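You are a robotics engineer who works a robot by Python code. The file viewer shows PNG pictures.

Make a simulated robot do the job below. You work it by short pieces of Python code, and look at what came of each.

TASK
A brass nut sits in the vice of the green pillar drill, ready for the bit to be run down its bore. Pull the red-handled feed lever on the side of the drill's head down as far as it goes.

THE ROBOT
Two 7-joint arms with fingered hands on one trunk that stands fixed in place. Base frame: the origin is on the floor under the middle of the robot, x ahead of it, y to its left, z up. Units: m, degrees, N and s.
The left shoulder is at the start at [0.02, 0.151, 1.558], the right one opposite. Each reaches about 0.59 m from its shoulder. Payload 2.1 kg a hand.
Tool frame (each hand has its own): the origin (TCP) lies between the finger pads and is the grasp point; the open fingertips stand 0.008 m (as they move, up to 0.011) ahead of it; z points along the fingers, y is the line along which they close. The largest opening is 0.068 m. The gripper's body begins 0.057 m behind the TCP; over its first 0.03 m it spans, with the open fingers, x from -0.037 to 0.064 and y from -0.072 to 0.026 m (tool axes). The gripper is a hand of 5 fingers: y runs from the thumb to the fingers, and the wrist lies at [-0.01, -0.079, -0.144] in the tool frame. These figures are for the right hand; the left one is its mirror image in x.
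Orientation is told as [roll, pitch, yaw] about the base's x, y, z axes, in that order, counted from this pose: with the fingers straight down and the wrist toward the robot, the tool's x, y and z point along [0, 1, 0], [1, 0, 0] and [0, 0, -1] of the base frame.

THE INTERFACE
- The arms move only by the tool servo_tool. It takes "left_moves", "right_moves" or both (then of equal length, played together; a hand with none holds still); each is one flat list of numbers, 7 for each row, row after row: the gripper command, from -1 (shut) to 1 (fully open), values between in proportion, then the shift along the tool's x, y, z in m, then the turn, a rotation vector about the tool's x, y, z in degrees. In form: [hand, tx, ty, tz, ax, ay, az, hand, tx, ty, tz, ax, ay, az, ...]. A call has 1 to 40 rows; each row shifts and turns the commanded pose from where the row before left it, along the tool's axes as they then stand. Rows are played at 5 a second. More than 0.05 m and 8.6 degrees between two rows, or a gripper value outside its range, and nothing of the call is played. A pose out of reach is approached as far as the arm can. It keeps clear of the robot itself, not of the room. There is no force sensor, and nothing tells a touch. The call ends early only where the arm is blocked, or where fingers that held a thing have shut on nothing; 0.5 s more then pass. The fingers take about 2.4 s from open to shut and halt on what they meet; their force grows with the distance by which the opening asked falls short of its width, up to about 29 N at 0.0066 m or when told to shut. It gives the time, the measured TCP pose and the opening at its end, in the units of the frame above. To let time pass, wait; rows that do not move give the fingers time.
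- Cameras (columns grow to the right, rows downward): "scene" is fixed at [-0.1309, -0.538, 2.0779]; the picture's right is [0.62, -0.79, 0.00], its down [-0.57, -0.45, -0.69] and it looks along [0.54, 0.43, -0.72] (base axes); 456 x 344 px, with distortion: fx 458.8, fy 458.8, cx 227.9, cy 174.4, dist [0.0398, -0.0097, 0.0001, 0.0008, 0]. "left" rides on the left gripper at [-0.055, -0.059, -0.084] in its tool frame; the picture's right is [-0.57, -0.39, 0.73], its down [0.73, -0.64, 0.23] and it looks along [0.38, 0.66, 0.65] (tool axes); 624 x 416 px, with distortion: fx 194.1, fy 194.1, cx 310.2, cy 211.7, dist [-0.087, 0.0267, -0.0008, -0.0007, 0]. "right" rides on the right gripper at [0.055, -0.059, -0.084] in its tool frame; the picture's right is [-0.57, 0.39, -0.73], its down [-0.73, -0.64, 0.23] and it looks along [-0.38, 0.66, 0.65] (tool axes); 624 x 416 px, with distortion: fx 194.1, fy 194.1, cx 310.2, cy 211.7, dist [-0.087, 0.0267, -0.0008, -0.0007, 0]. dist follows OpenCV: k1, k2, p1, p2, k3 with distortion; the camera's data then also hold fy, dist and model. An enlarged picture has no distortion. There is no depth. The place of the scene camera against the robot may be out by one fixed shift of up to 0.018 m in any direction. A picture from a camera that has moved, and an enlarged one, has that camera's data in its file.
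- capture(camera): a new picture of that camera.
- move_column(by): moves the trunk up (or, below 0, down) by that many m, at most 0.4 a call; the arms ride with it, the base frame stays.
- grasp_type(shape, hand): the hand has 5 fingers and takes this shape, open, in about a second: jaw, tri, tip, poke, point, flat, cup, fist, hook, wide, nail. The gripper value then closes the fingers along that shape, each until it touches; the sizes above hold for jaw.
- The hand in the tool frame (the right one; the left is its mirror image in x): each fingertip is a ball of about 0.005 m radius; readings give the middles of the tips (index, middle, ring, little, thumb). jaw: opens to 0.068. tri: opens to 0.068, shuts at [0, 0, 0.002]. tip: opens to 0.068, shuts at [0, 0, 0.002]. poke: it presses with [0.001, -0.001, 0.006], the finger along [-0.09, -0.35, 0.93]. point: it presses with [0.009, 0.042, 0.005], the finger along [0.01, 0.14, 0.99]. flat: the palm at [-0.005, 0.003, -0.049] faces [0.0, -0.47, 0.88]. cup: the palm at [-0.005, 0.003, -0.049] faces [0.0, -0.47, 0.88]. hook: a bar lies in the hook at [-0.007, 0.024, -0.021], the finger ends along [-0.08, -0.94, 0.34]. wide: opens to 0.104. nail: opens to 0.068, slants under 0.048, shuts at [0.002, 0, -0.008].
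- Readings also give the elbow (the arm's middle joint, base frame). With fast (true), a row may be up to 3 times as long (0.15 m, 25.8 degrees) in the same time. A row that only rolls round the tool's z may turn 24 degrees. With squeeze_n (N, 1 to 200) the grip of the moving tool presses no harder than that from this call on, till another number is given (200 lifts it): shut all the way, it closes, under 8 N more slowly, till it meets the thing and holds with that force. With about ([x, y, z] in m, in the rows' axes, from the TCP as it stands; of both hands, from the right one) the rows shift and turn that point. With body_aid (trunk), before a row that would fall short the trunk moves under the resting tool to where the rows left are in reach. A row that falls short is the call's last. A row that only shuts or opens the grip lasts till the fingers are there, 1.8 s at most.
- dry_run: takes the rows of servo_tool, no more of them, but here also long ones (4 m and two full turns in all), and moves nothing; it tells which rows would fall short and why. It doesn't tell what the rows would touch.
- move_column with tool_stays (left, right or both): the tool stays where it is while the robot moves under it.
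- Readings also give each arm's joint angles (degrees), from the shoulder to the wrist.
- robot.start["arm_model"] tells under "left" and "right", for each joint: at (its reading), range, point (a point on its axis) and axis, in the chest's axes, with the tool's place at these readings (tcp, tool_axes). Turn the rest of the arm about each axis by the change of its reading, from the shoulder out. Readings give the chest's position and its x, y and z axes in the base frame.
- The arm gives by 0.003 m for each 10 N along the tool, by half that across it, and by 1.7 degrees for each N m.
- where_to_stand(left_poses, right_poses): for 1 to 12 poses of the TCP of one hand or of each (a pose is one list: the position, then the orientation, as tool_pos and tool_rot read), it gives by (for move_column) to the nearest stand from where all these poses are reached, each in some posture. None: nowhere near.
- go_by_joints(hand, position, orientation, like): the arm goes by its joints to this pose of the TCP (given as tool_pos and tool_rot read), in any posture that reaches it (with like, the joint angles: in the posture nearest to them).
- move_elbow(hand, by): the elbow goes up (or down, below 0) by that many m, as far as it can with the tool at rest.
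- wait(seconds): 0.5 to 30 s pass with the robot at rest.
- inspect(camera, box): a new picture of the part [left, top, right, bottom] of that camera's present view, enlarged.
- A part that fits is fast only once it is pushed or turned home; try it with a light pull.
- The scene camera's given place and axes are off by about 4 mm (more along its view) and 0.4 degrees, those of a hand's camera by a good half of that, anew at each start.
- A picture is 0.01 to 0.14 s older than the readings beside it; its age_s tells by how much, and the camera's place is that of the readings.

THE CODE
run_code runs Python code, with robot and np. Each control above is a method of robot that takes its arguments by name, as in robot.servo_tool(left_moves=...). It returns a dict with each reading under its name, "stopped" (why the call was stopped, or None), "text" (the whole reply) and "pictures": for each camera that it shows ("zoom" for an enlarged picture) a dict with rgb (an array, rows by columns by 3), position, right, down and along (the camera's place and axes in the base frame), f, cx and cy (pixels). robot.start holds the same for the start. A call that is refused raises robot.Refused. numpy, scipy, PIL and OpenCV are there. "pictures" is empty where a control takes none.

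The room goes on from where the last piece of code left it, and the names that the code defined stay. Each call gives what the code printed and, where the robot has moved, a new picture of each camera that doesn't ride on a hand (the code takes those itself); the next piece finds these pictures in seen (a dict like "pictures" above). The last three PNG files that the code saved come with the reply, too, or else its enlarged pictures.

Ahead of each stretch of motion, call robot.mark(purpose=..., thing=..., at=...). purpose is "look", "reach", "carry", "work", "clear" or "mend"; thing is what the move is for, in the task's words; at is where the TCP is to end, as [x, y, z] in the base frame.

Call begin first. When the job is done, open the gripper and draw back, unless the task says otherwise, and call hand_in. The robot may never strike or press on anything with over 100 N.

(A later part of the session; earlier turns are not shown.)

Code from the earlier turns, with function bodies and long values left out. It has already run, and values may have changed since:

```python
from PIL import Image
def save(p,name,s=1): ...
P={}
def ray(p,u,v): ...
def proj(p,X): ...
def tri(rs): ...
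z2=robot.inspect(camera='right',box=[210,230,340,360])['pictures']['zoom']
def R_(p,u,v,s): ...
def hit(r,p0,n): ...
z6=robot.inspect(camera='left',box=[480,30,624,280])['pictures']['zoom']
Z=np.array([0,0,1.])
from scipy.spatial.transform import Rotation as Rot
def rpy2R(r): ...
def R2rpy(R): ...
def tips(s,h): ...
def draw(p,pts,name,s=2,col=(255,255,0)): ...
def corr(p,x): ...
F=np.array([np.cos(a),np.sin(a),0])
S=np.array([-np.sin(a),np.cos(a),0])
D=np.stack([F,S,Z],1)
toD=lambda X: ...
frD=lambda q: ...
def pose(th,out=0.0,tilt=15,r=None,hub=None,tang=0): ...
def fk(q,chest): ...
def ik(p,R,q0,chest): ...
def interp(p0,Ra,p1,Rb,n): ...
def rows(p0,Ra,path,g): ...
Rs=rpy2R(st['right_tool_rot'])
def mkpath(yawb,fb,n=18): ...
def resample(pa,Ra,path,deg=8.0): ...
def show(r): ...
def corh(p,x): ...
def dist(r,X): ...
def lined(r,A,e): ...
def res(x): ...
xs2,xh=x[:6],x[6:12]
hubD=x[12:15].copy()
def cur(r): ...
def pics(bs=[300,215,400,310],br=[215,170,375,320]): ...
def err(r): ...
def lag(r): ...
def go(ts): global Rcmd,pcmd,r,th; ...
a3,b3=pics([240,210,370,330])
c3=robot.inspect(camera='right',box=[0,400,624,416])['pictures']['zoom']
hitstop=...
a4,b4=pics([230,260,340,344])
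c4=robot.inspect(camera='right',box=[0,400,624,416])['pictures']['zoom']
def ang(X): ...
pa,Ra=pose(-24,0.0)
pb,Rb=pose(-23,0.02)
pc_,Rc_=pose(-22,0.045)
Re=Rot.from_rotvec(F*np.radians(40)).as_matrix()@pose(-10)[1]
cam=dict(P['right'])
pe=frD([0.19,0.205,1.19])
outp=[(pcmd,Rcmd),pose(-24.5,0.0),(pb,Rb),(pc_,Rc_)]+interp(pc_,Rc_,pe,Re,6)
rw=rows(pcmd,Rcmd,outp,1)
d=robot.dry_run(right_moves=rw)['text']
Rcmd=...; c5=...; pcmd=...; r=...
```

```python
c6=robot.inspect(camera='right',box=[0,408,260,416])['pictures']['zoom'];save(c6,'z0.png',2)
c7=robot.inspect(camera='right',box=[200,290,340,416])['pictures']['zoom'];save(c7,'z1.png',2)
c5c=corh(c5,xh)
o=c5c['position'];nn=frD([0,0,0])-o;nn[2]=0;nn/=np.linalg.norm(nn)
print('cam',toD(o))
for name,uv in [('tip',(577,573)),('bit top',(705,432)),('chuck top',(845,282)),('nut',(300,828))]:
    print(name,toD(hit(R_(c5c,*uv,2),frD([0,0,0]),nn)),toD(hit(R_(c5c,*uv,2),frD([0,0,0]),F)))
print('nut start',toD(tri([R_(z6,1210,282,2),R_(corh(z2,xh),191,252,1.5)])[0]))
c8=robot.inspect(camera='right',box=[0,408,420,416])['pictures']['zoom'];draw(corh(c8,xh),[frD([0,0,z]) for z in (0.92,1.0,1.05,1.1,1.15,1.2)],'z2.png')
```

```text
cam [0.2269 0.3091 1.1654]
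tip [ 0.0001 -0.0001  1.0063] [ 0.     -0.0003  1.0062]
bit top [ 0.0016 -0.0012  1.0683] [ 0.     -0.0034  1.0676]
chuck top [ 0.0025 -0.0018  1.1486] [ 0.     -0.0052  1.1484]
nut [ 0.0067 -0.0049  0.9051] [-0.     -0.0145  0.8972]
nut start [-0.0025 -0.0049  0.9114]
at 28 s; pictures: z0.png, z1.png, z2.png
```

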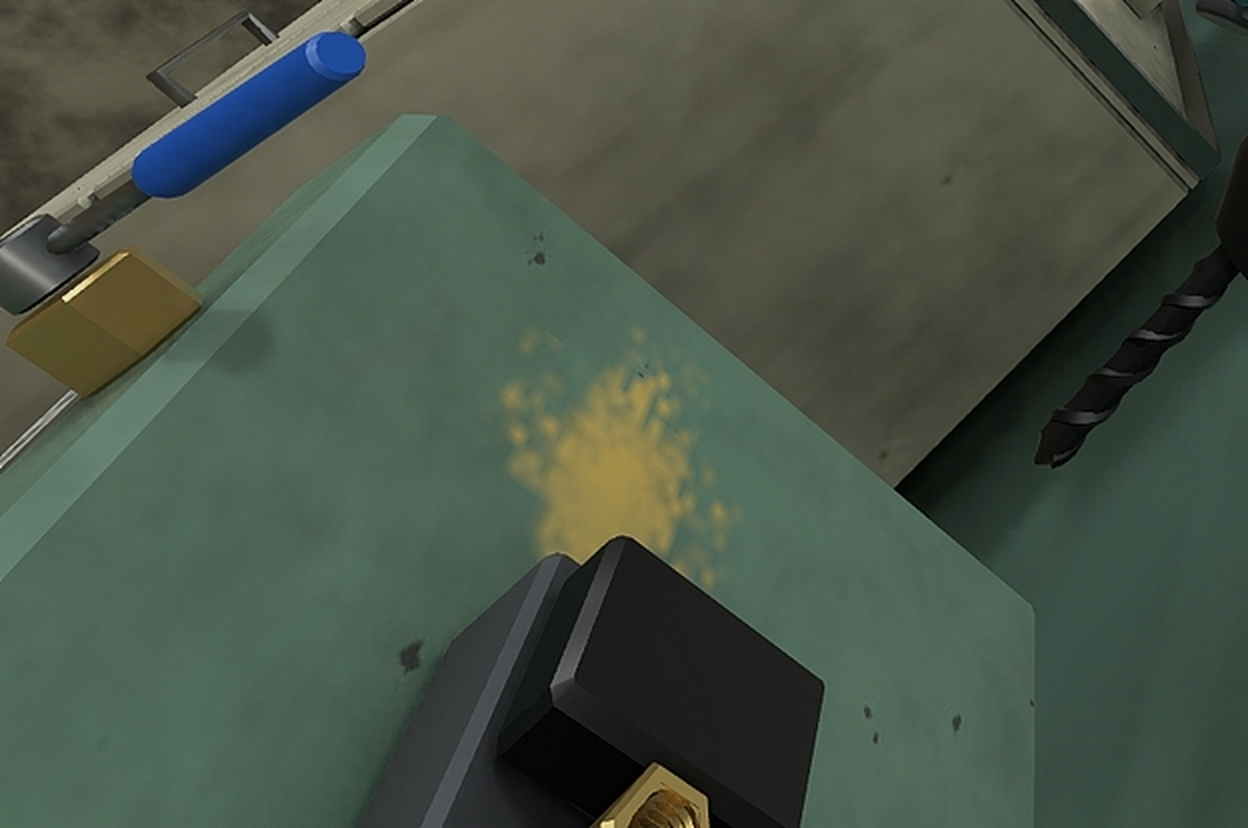

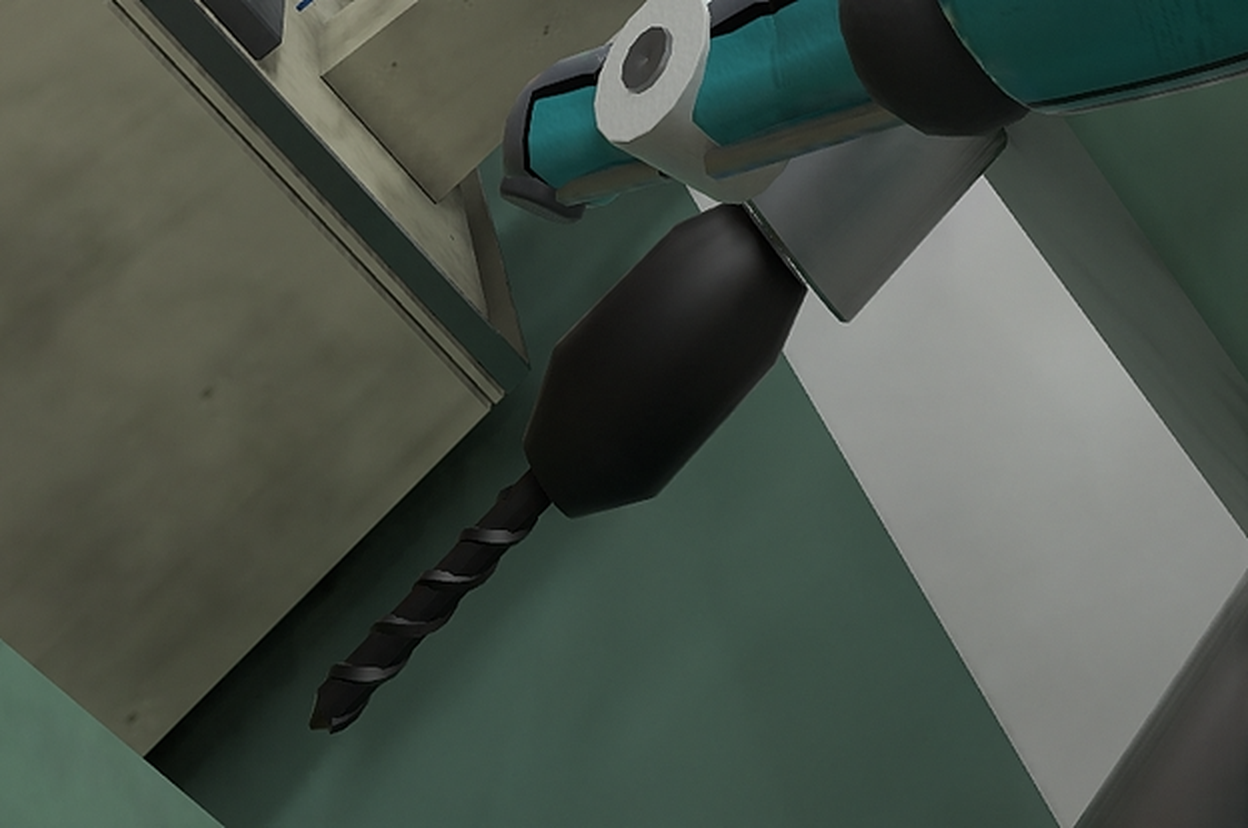

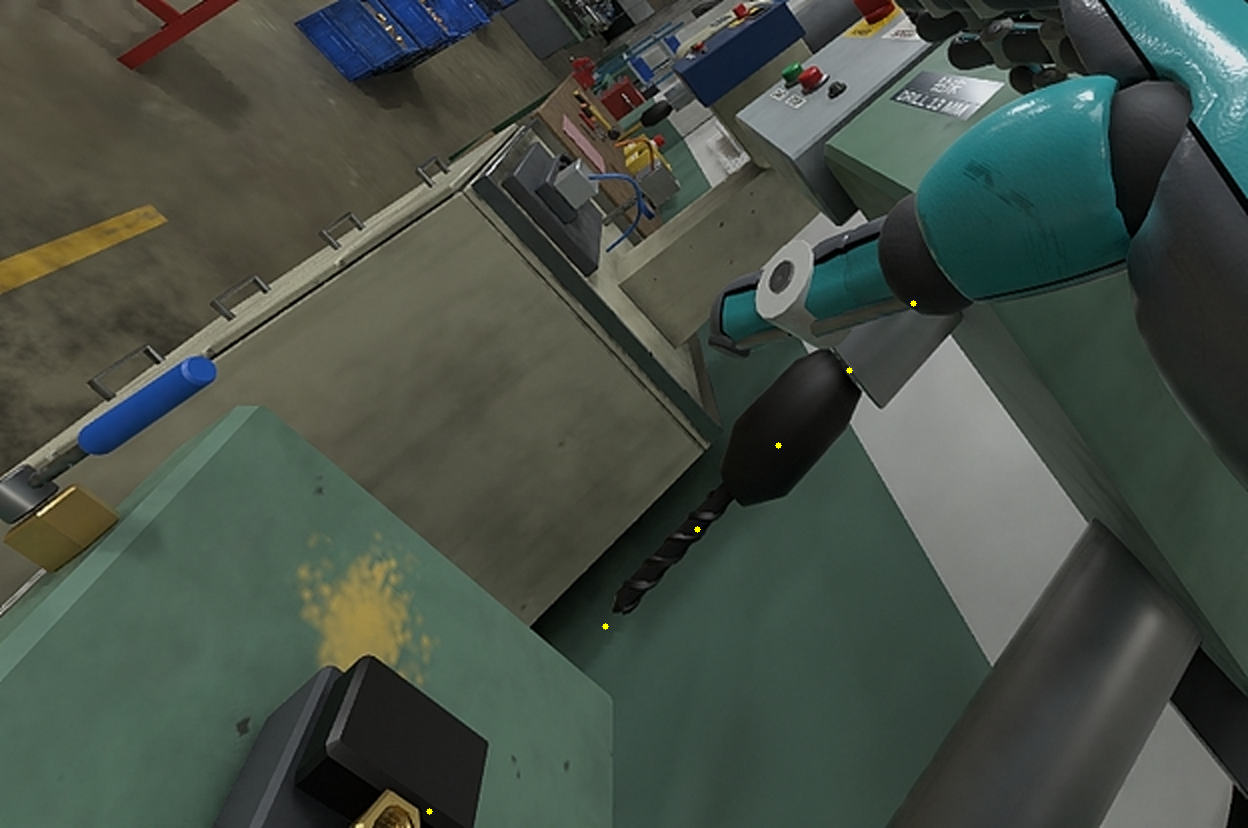

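```python
c6c=corh(c6,xh);z2c=corh(z2,xh)
for name,a_,b_,l_ in [('nut',(645,830),(191,252),(1210,282)),('jaw front corner',(565,688),(207,196),(1073,290)),('jaw back corner',None,(211,298),None),('table far corner',(445,118),(372,60),(783,197)),('blue',(335,55),(314,13),(720,268))]:
    if a_ is None: continue
    X,e=tri([R_(c6c,*a_,2),R_(z2c,*b_,1.5)]);print(name,toD(X),np.array(e))
    X,e=tri([R_(z6,*l_,2),R_(z2c,*b_,1.5)]);print('   start only',toD(X),np.array(e))
c7c=corh(c7,xh)
for name,uv in [('tip',(320,728)),('bit top',(543,486)),('chuck',(606,425))]:
    print(name,[toD(hit(R_(c7c,*uv,2),frD([0,s_,0]),S)) for s_ in (0,-0.005,-0.01,-0.015)])
# head's width from the underside view
c3c=corh(c3,xh);c8c=corh(c8,xh)
X,e=tri([R_(c3c,364,575,2),R_(c8c,826,152,2)]);print('head far corner',toD(X),e)
for uv in [(765,826),(660,640),(497,826),(385,630),(450,566)]:
    print(uv,[toD(hit(R_(c3c,*uv,2),frD([0,0,zz]),Z)) for zz in (1.205,1.215)])
# label centre
b3c=corh(b3,xh)
print('label',[ (toD(X),np.array(e)) for X,e in [tri([R_(b3c,307,767,2),R_(c8c,889,102,2)]),tri([R_(b3c,643,692,2),R_(c8c,975,121,2)])]])
```

```text
nut [-0.0021 -0.014   0.8954] [0.0021 0.0021]
   start only [-0.0025 -0.0049  0.9114] [0.0015 0.0015]
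jaw front corner [ 0.0396 -0.0238  0.9013] [0.0004 0.0004]
   start only [ 0.0401 -0.0199  0.9106] [0.0004 0.0004]
table far corner [ 0.1483 -0.2159  0.8541] [0.0036 0.0036]
   start only [ 0.1484 -0.1991  0.8802] [0.0024 0.0024]
blue [ 0.1958 -0.1297  0.899 ] [0.001 0.001]
   start only [ 0.1937 -0.1197  0.9158] [0.0015 0.0015]
tip [array([0.0002, 0.    , 1.0065]), array([-0.0035, -0.005 ,  1.004 ]), array([-0.0071, -0.01  ,  1.0014]), array([-0.0108, -0.015 ,  0.9988])]
bit top [array([0.0018, 0.    , 1.0707]), array([-0.0019, -0.005 ,  1.0691]), array([-0.0055, -0.01  ,  1.0676]), array([-0.0091, -0.015 ,  1.0661])]
chuck [array([0.0007, 0.    , 1.0898]), array([-0.0029, -0.005 ,  1.0885]), array([-0.0066, -0.01  ,  1.0873]), array([-0.0103, -0.015 ,  1.0861])]
head far corner [ 0.0797 -0.0774  1.2218] [np.float64(7.268450574880454e-05), np.float64(7.26845057488265e-05)]
(765, 826) [array([0.014 , 0.0962, 1.205 ]), array([-0.0083,  0.0857,  1.215 ])]
(660, 640) [array([0.0728, 0.095 , 1.205 ]), array([0.059 , 0.0843, 1.215 ])]
(497, 826) [array([-0.0303, -0.0415,  1.205 ]), array([-0.059, -0.072,  1.215])]
(385, 630) [array([ 0.0706, -0.0381,  1.205 ]), array([ 0.0565, -0.0681,  1.215 ])]
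(450, 566) [array([0.0985, 0.0275, 1.205 ]), array([0.0884, 0.007 , 1.215 ])]
label [(array([ 0.0906, -0.045 ,  1.2706]), array([0.0006, 0.0006])), (array([0.0826, 0.0383, 1.2811]), array([0.002, 0.002]))]
at 28 s; pictures: none, as the robot has not moved
```

```python
def crop(p,box,s,name):
    Image.fromarray(p['rgb']).crop(box).resize(((box[2]-box[0])*s,(box[3]-box[1])*s),Image.BICUBIC).point(lambda v:255*(v/255)**0.6).save(name)
crop(z2,(80,115,180,215),9,'z0.png');crop(c6,(230,260,430,414),5,'z1.png');crop(z6,(514,90,624,200),8,'z2.png')
```

```text
at 28 s; pictures: z0.png, z1.png, z2.png
```

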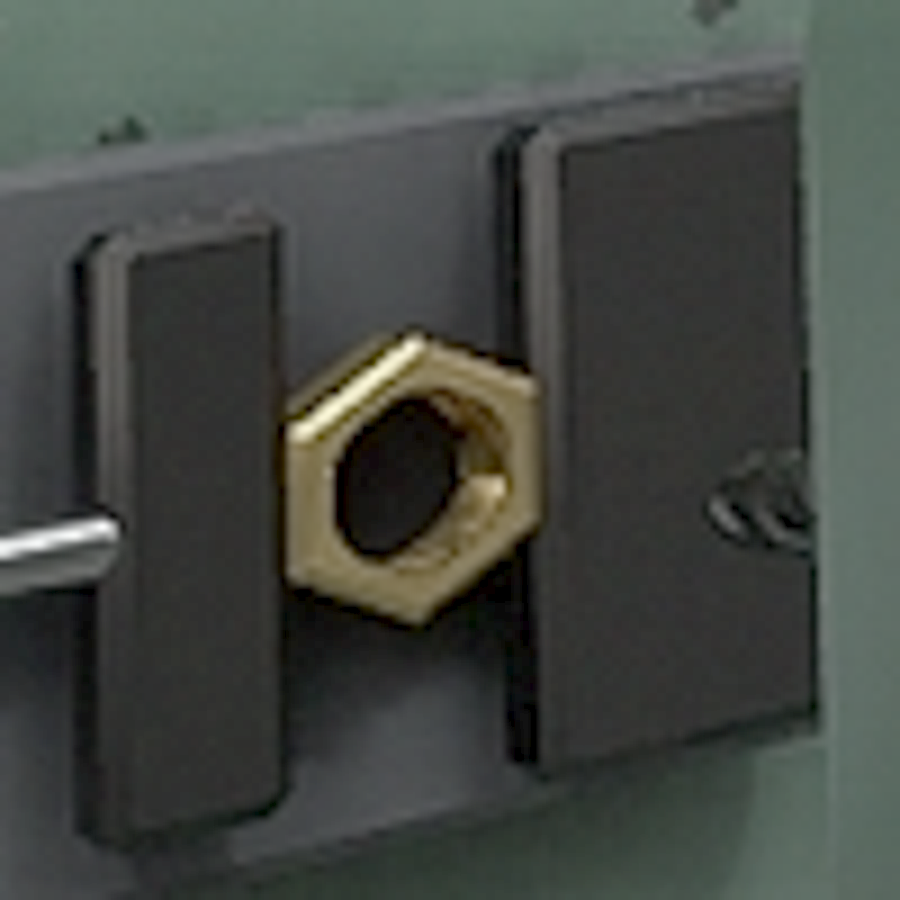

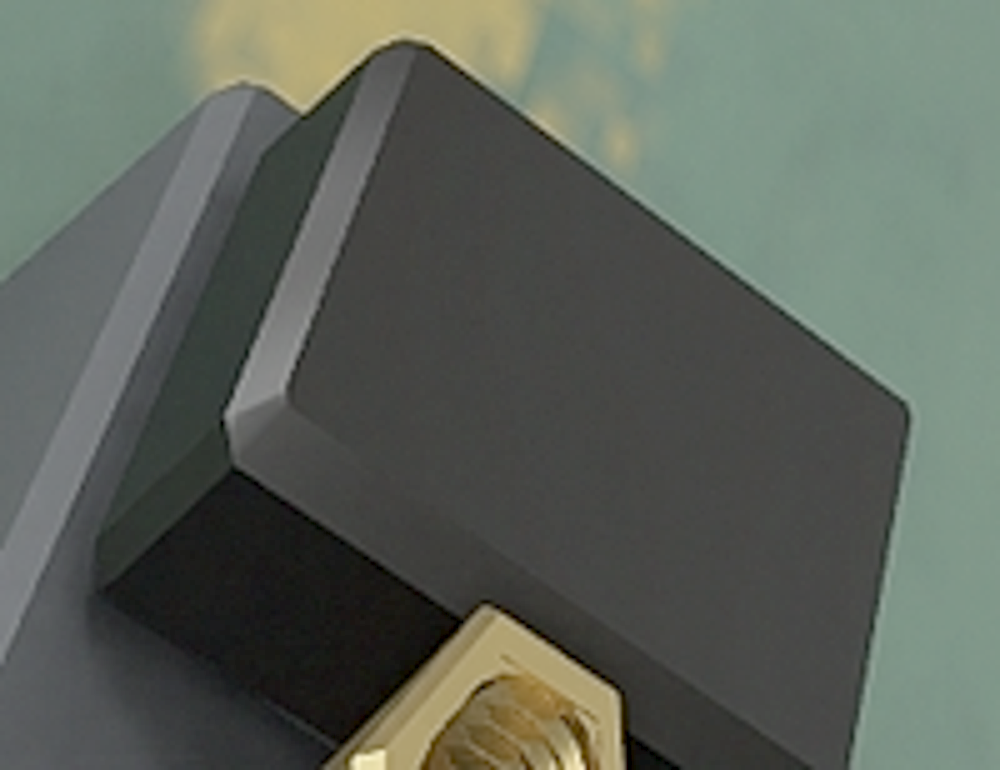

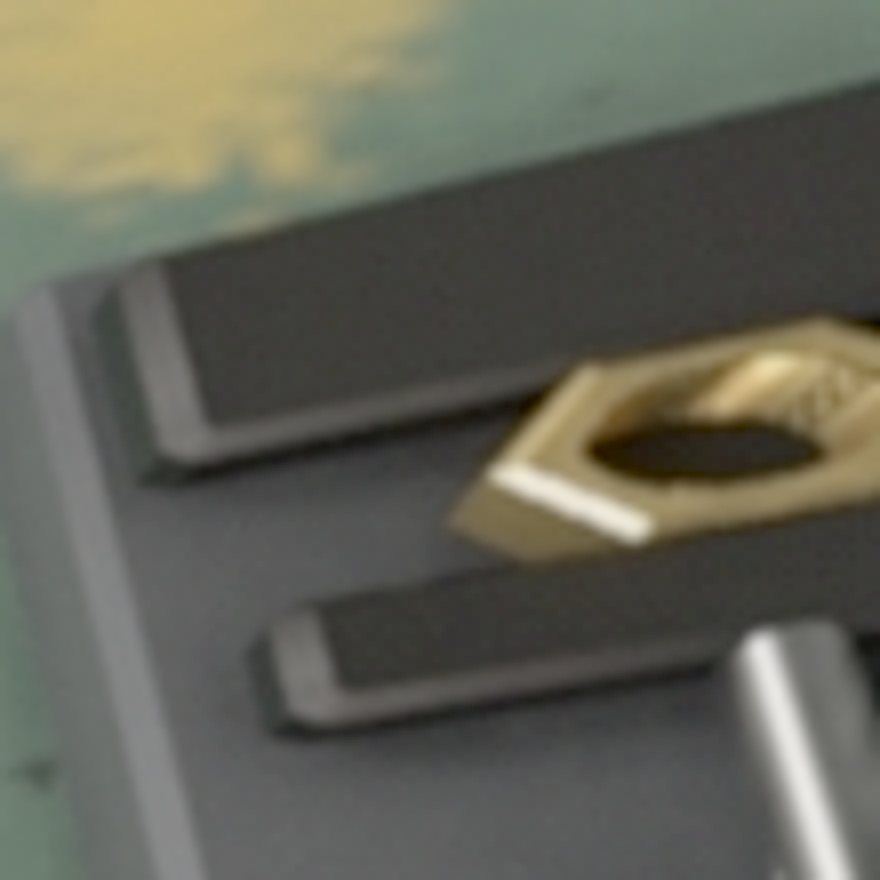

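```python
def RC(p,box,s,u,v): return ray(p,box[0]+(u+.5)/s-.5,box[1]+(v+.5)/s-.5)
A=lambda u,v:RC(z2c,(80,115),9,u,v);B=lambda u,v:RC(c6c,(230,260),5,u,v)
for name,a_,b_ in [('nut v1',(538,378),(488,606)),('nut v2',(540,520),(620,692)),('nut v0',(418,338),(372,755)),('jaw',(562,152),(288,397))]:
    X,e=tri([A(*a_),B(*b_)]);print(name,toD(X),np.array(e))
    if name=='nut v1': zn=X[2]
X,e=tri([A(715,503),R_(c7c,320,728,2)]);print('bit tip',toD(X),np.array(e))
for uv in [(420,478),(335,490),(508,465),(425,388),(400,568)]: print(uv,toD(hit(A(*uv),zn*Z,Z)))
```

```text
nut v1 [ 0.0065 -0.0249  0.8996] [0.0014 0.0014]
nut v2 [-0.0124 -0.0247  0.8999] [0.0012 0.0012]
nut v0 [ 0.015  -0.0085  0.9004] [0.0014 0.0014]
jaw [ 0.0371 -0.0292  0.8997] [0.0009 0.0009]
bit tip [-0.0031 -0.0052  1.0041] [0.0004 0.0004]
(420, 478) [-0.0027 -0.0098  0.8996]
(335, 490) [-0.002   0.0013  0.8996]
(508, 465) [-0.0034 -0.0215  0.8996]
(425, 388) [ 0.0091 -0.0106  0.8996]
(400, 568) [-0.014  -0.0069  0.8996]
at 28 s; pictures: none, as the robot has not moved
```

Request:
hand_in()

```text
Handed in.
```

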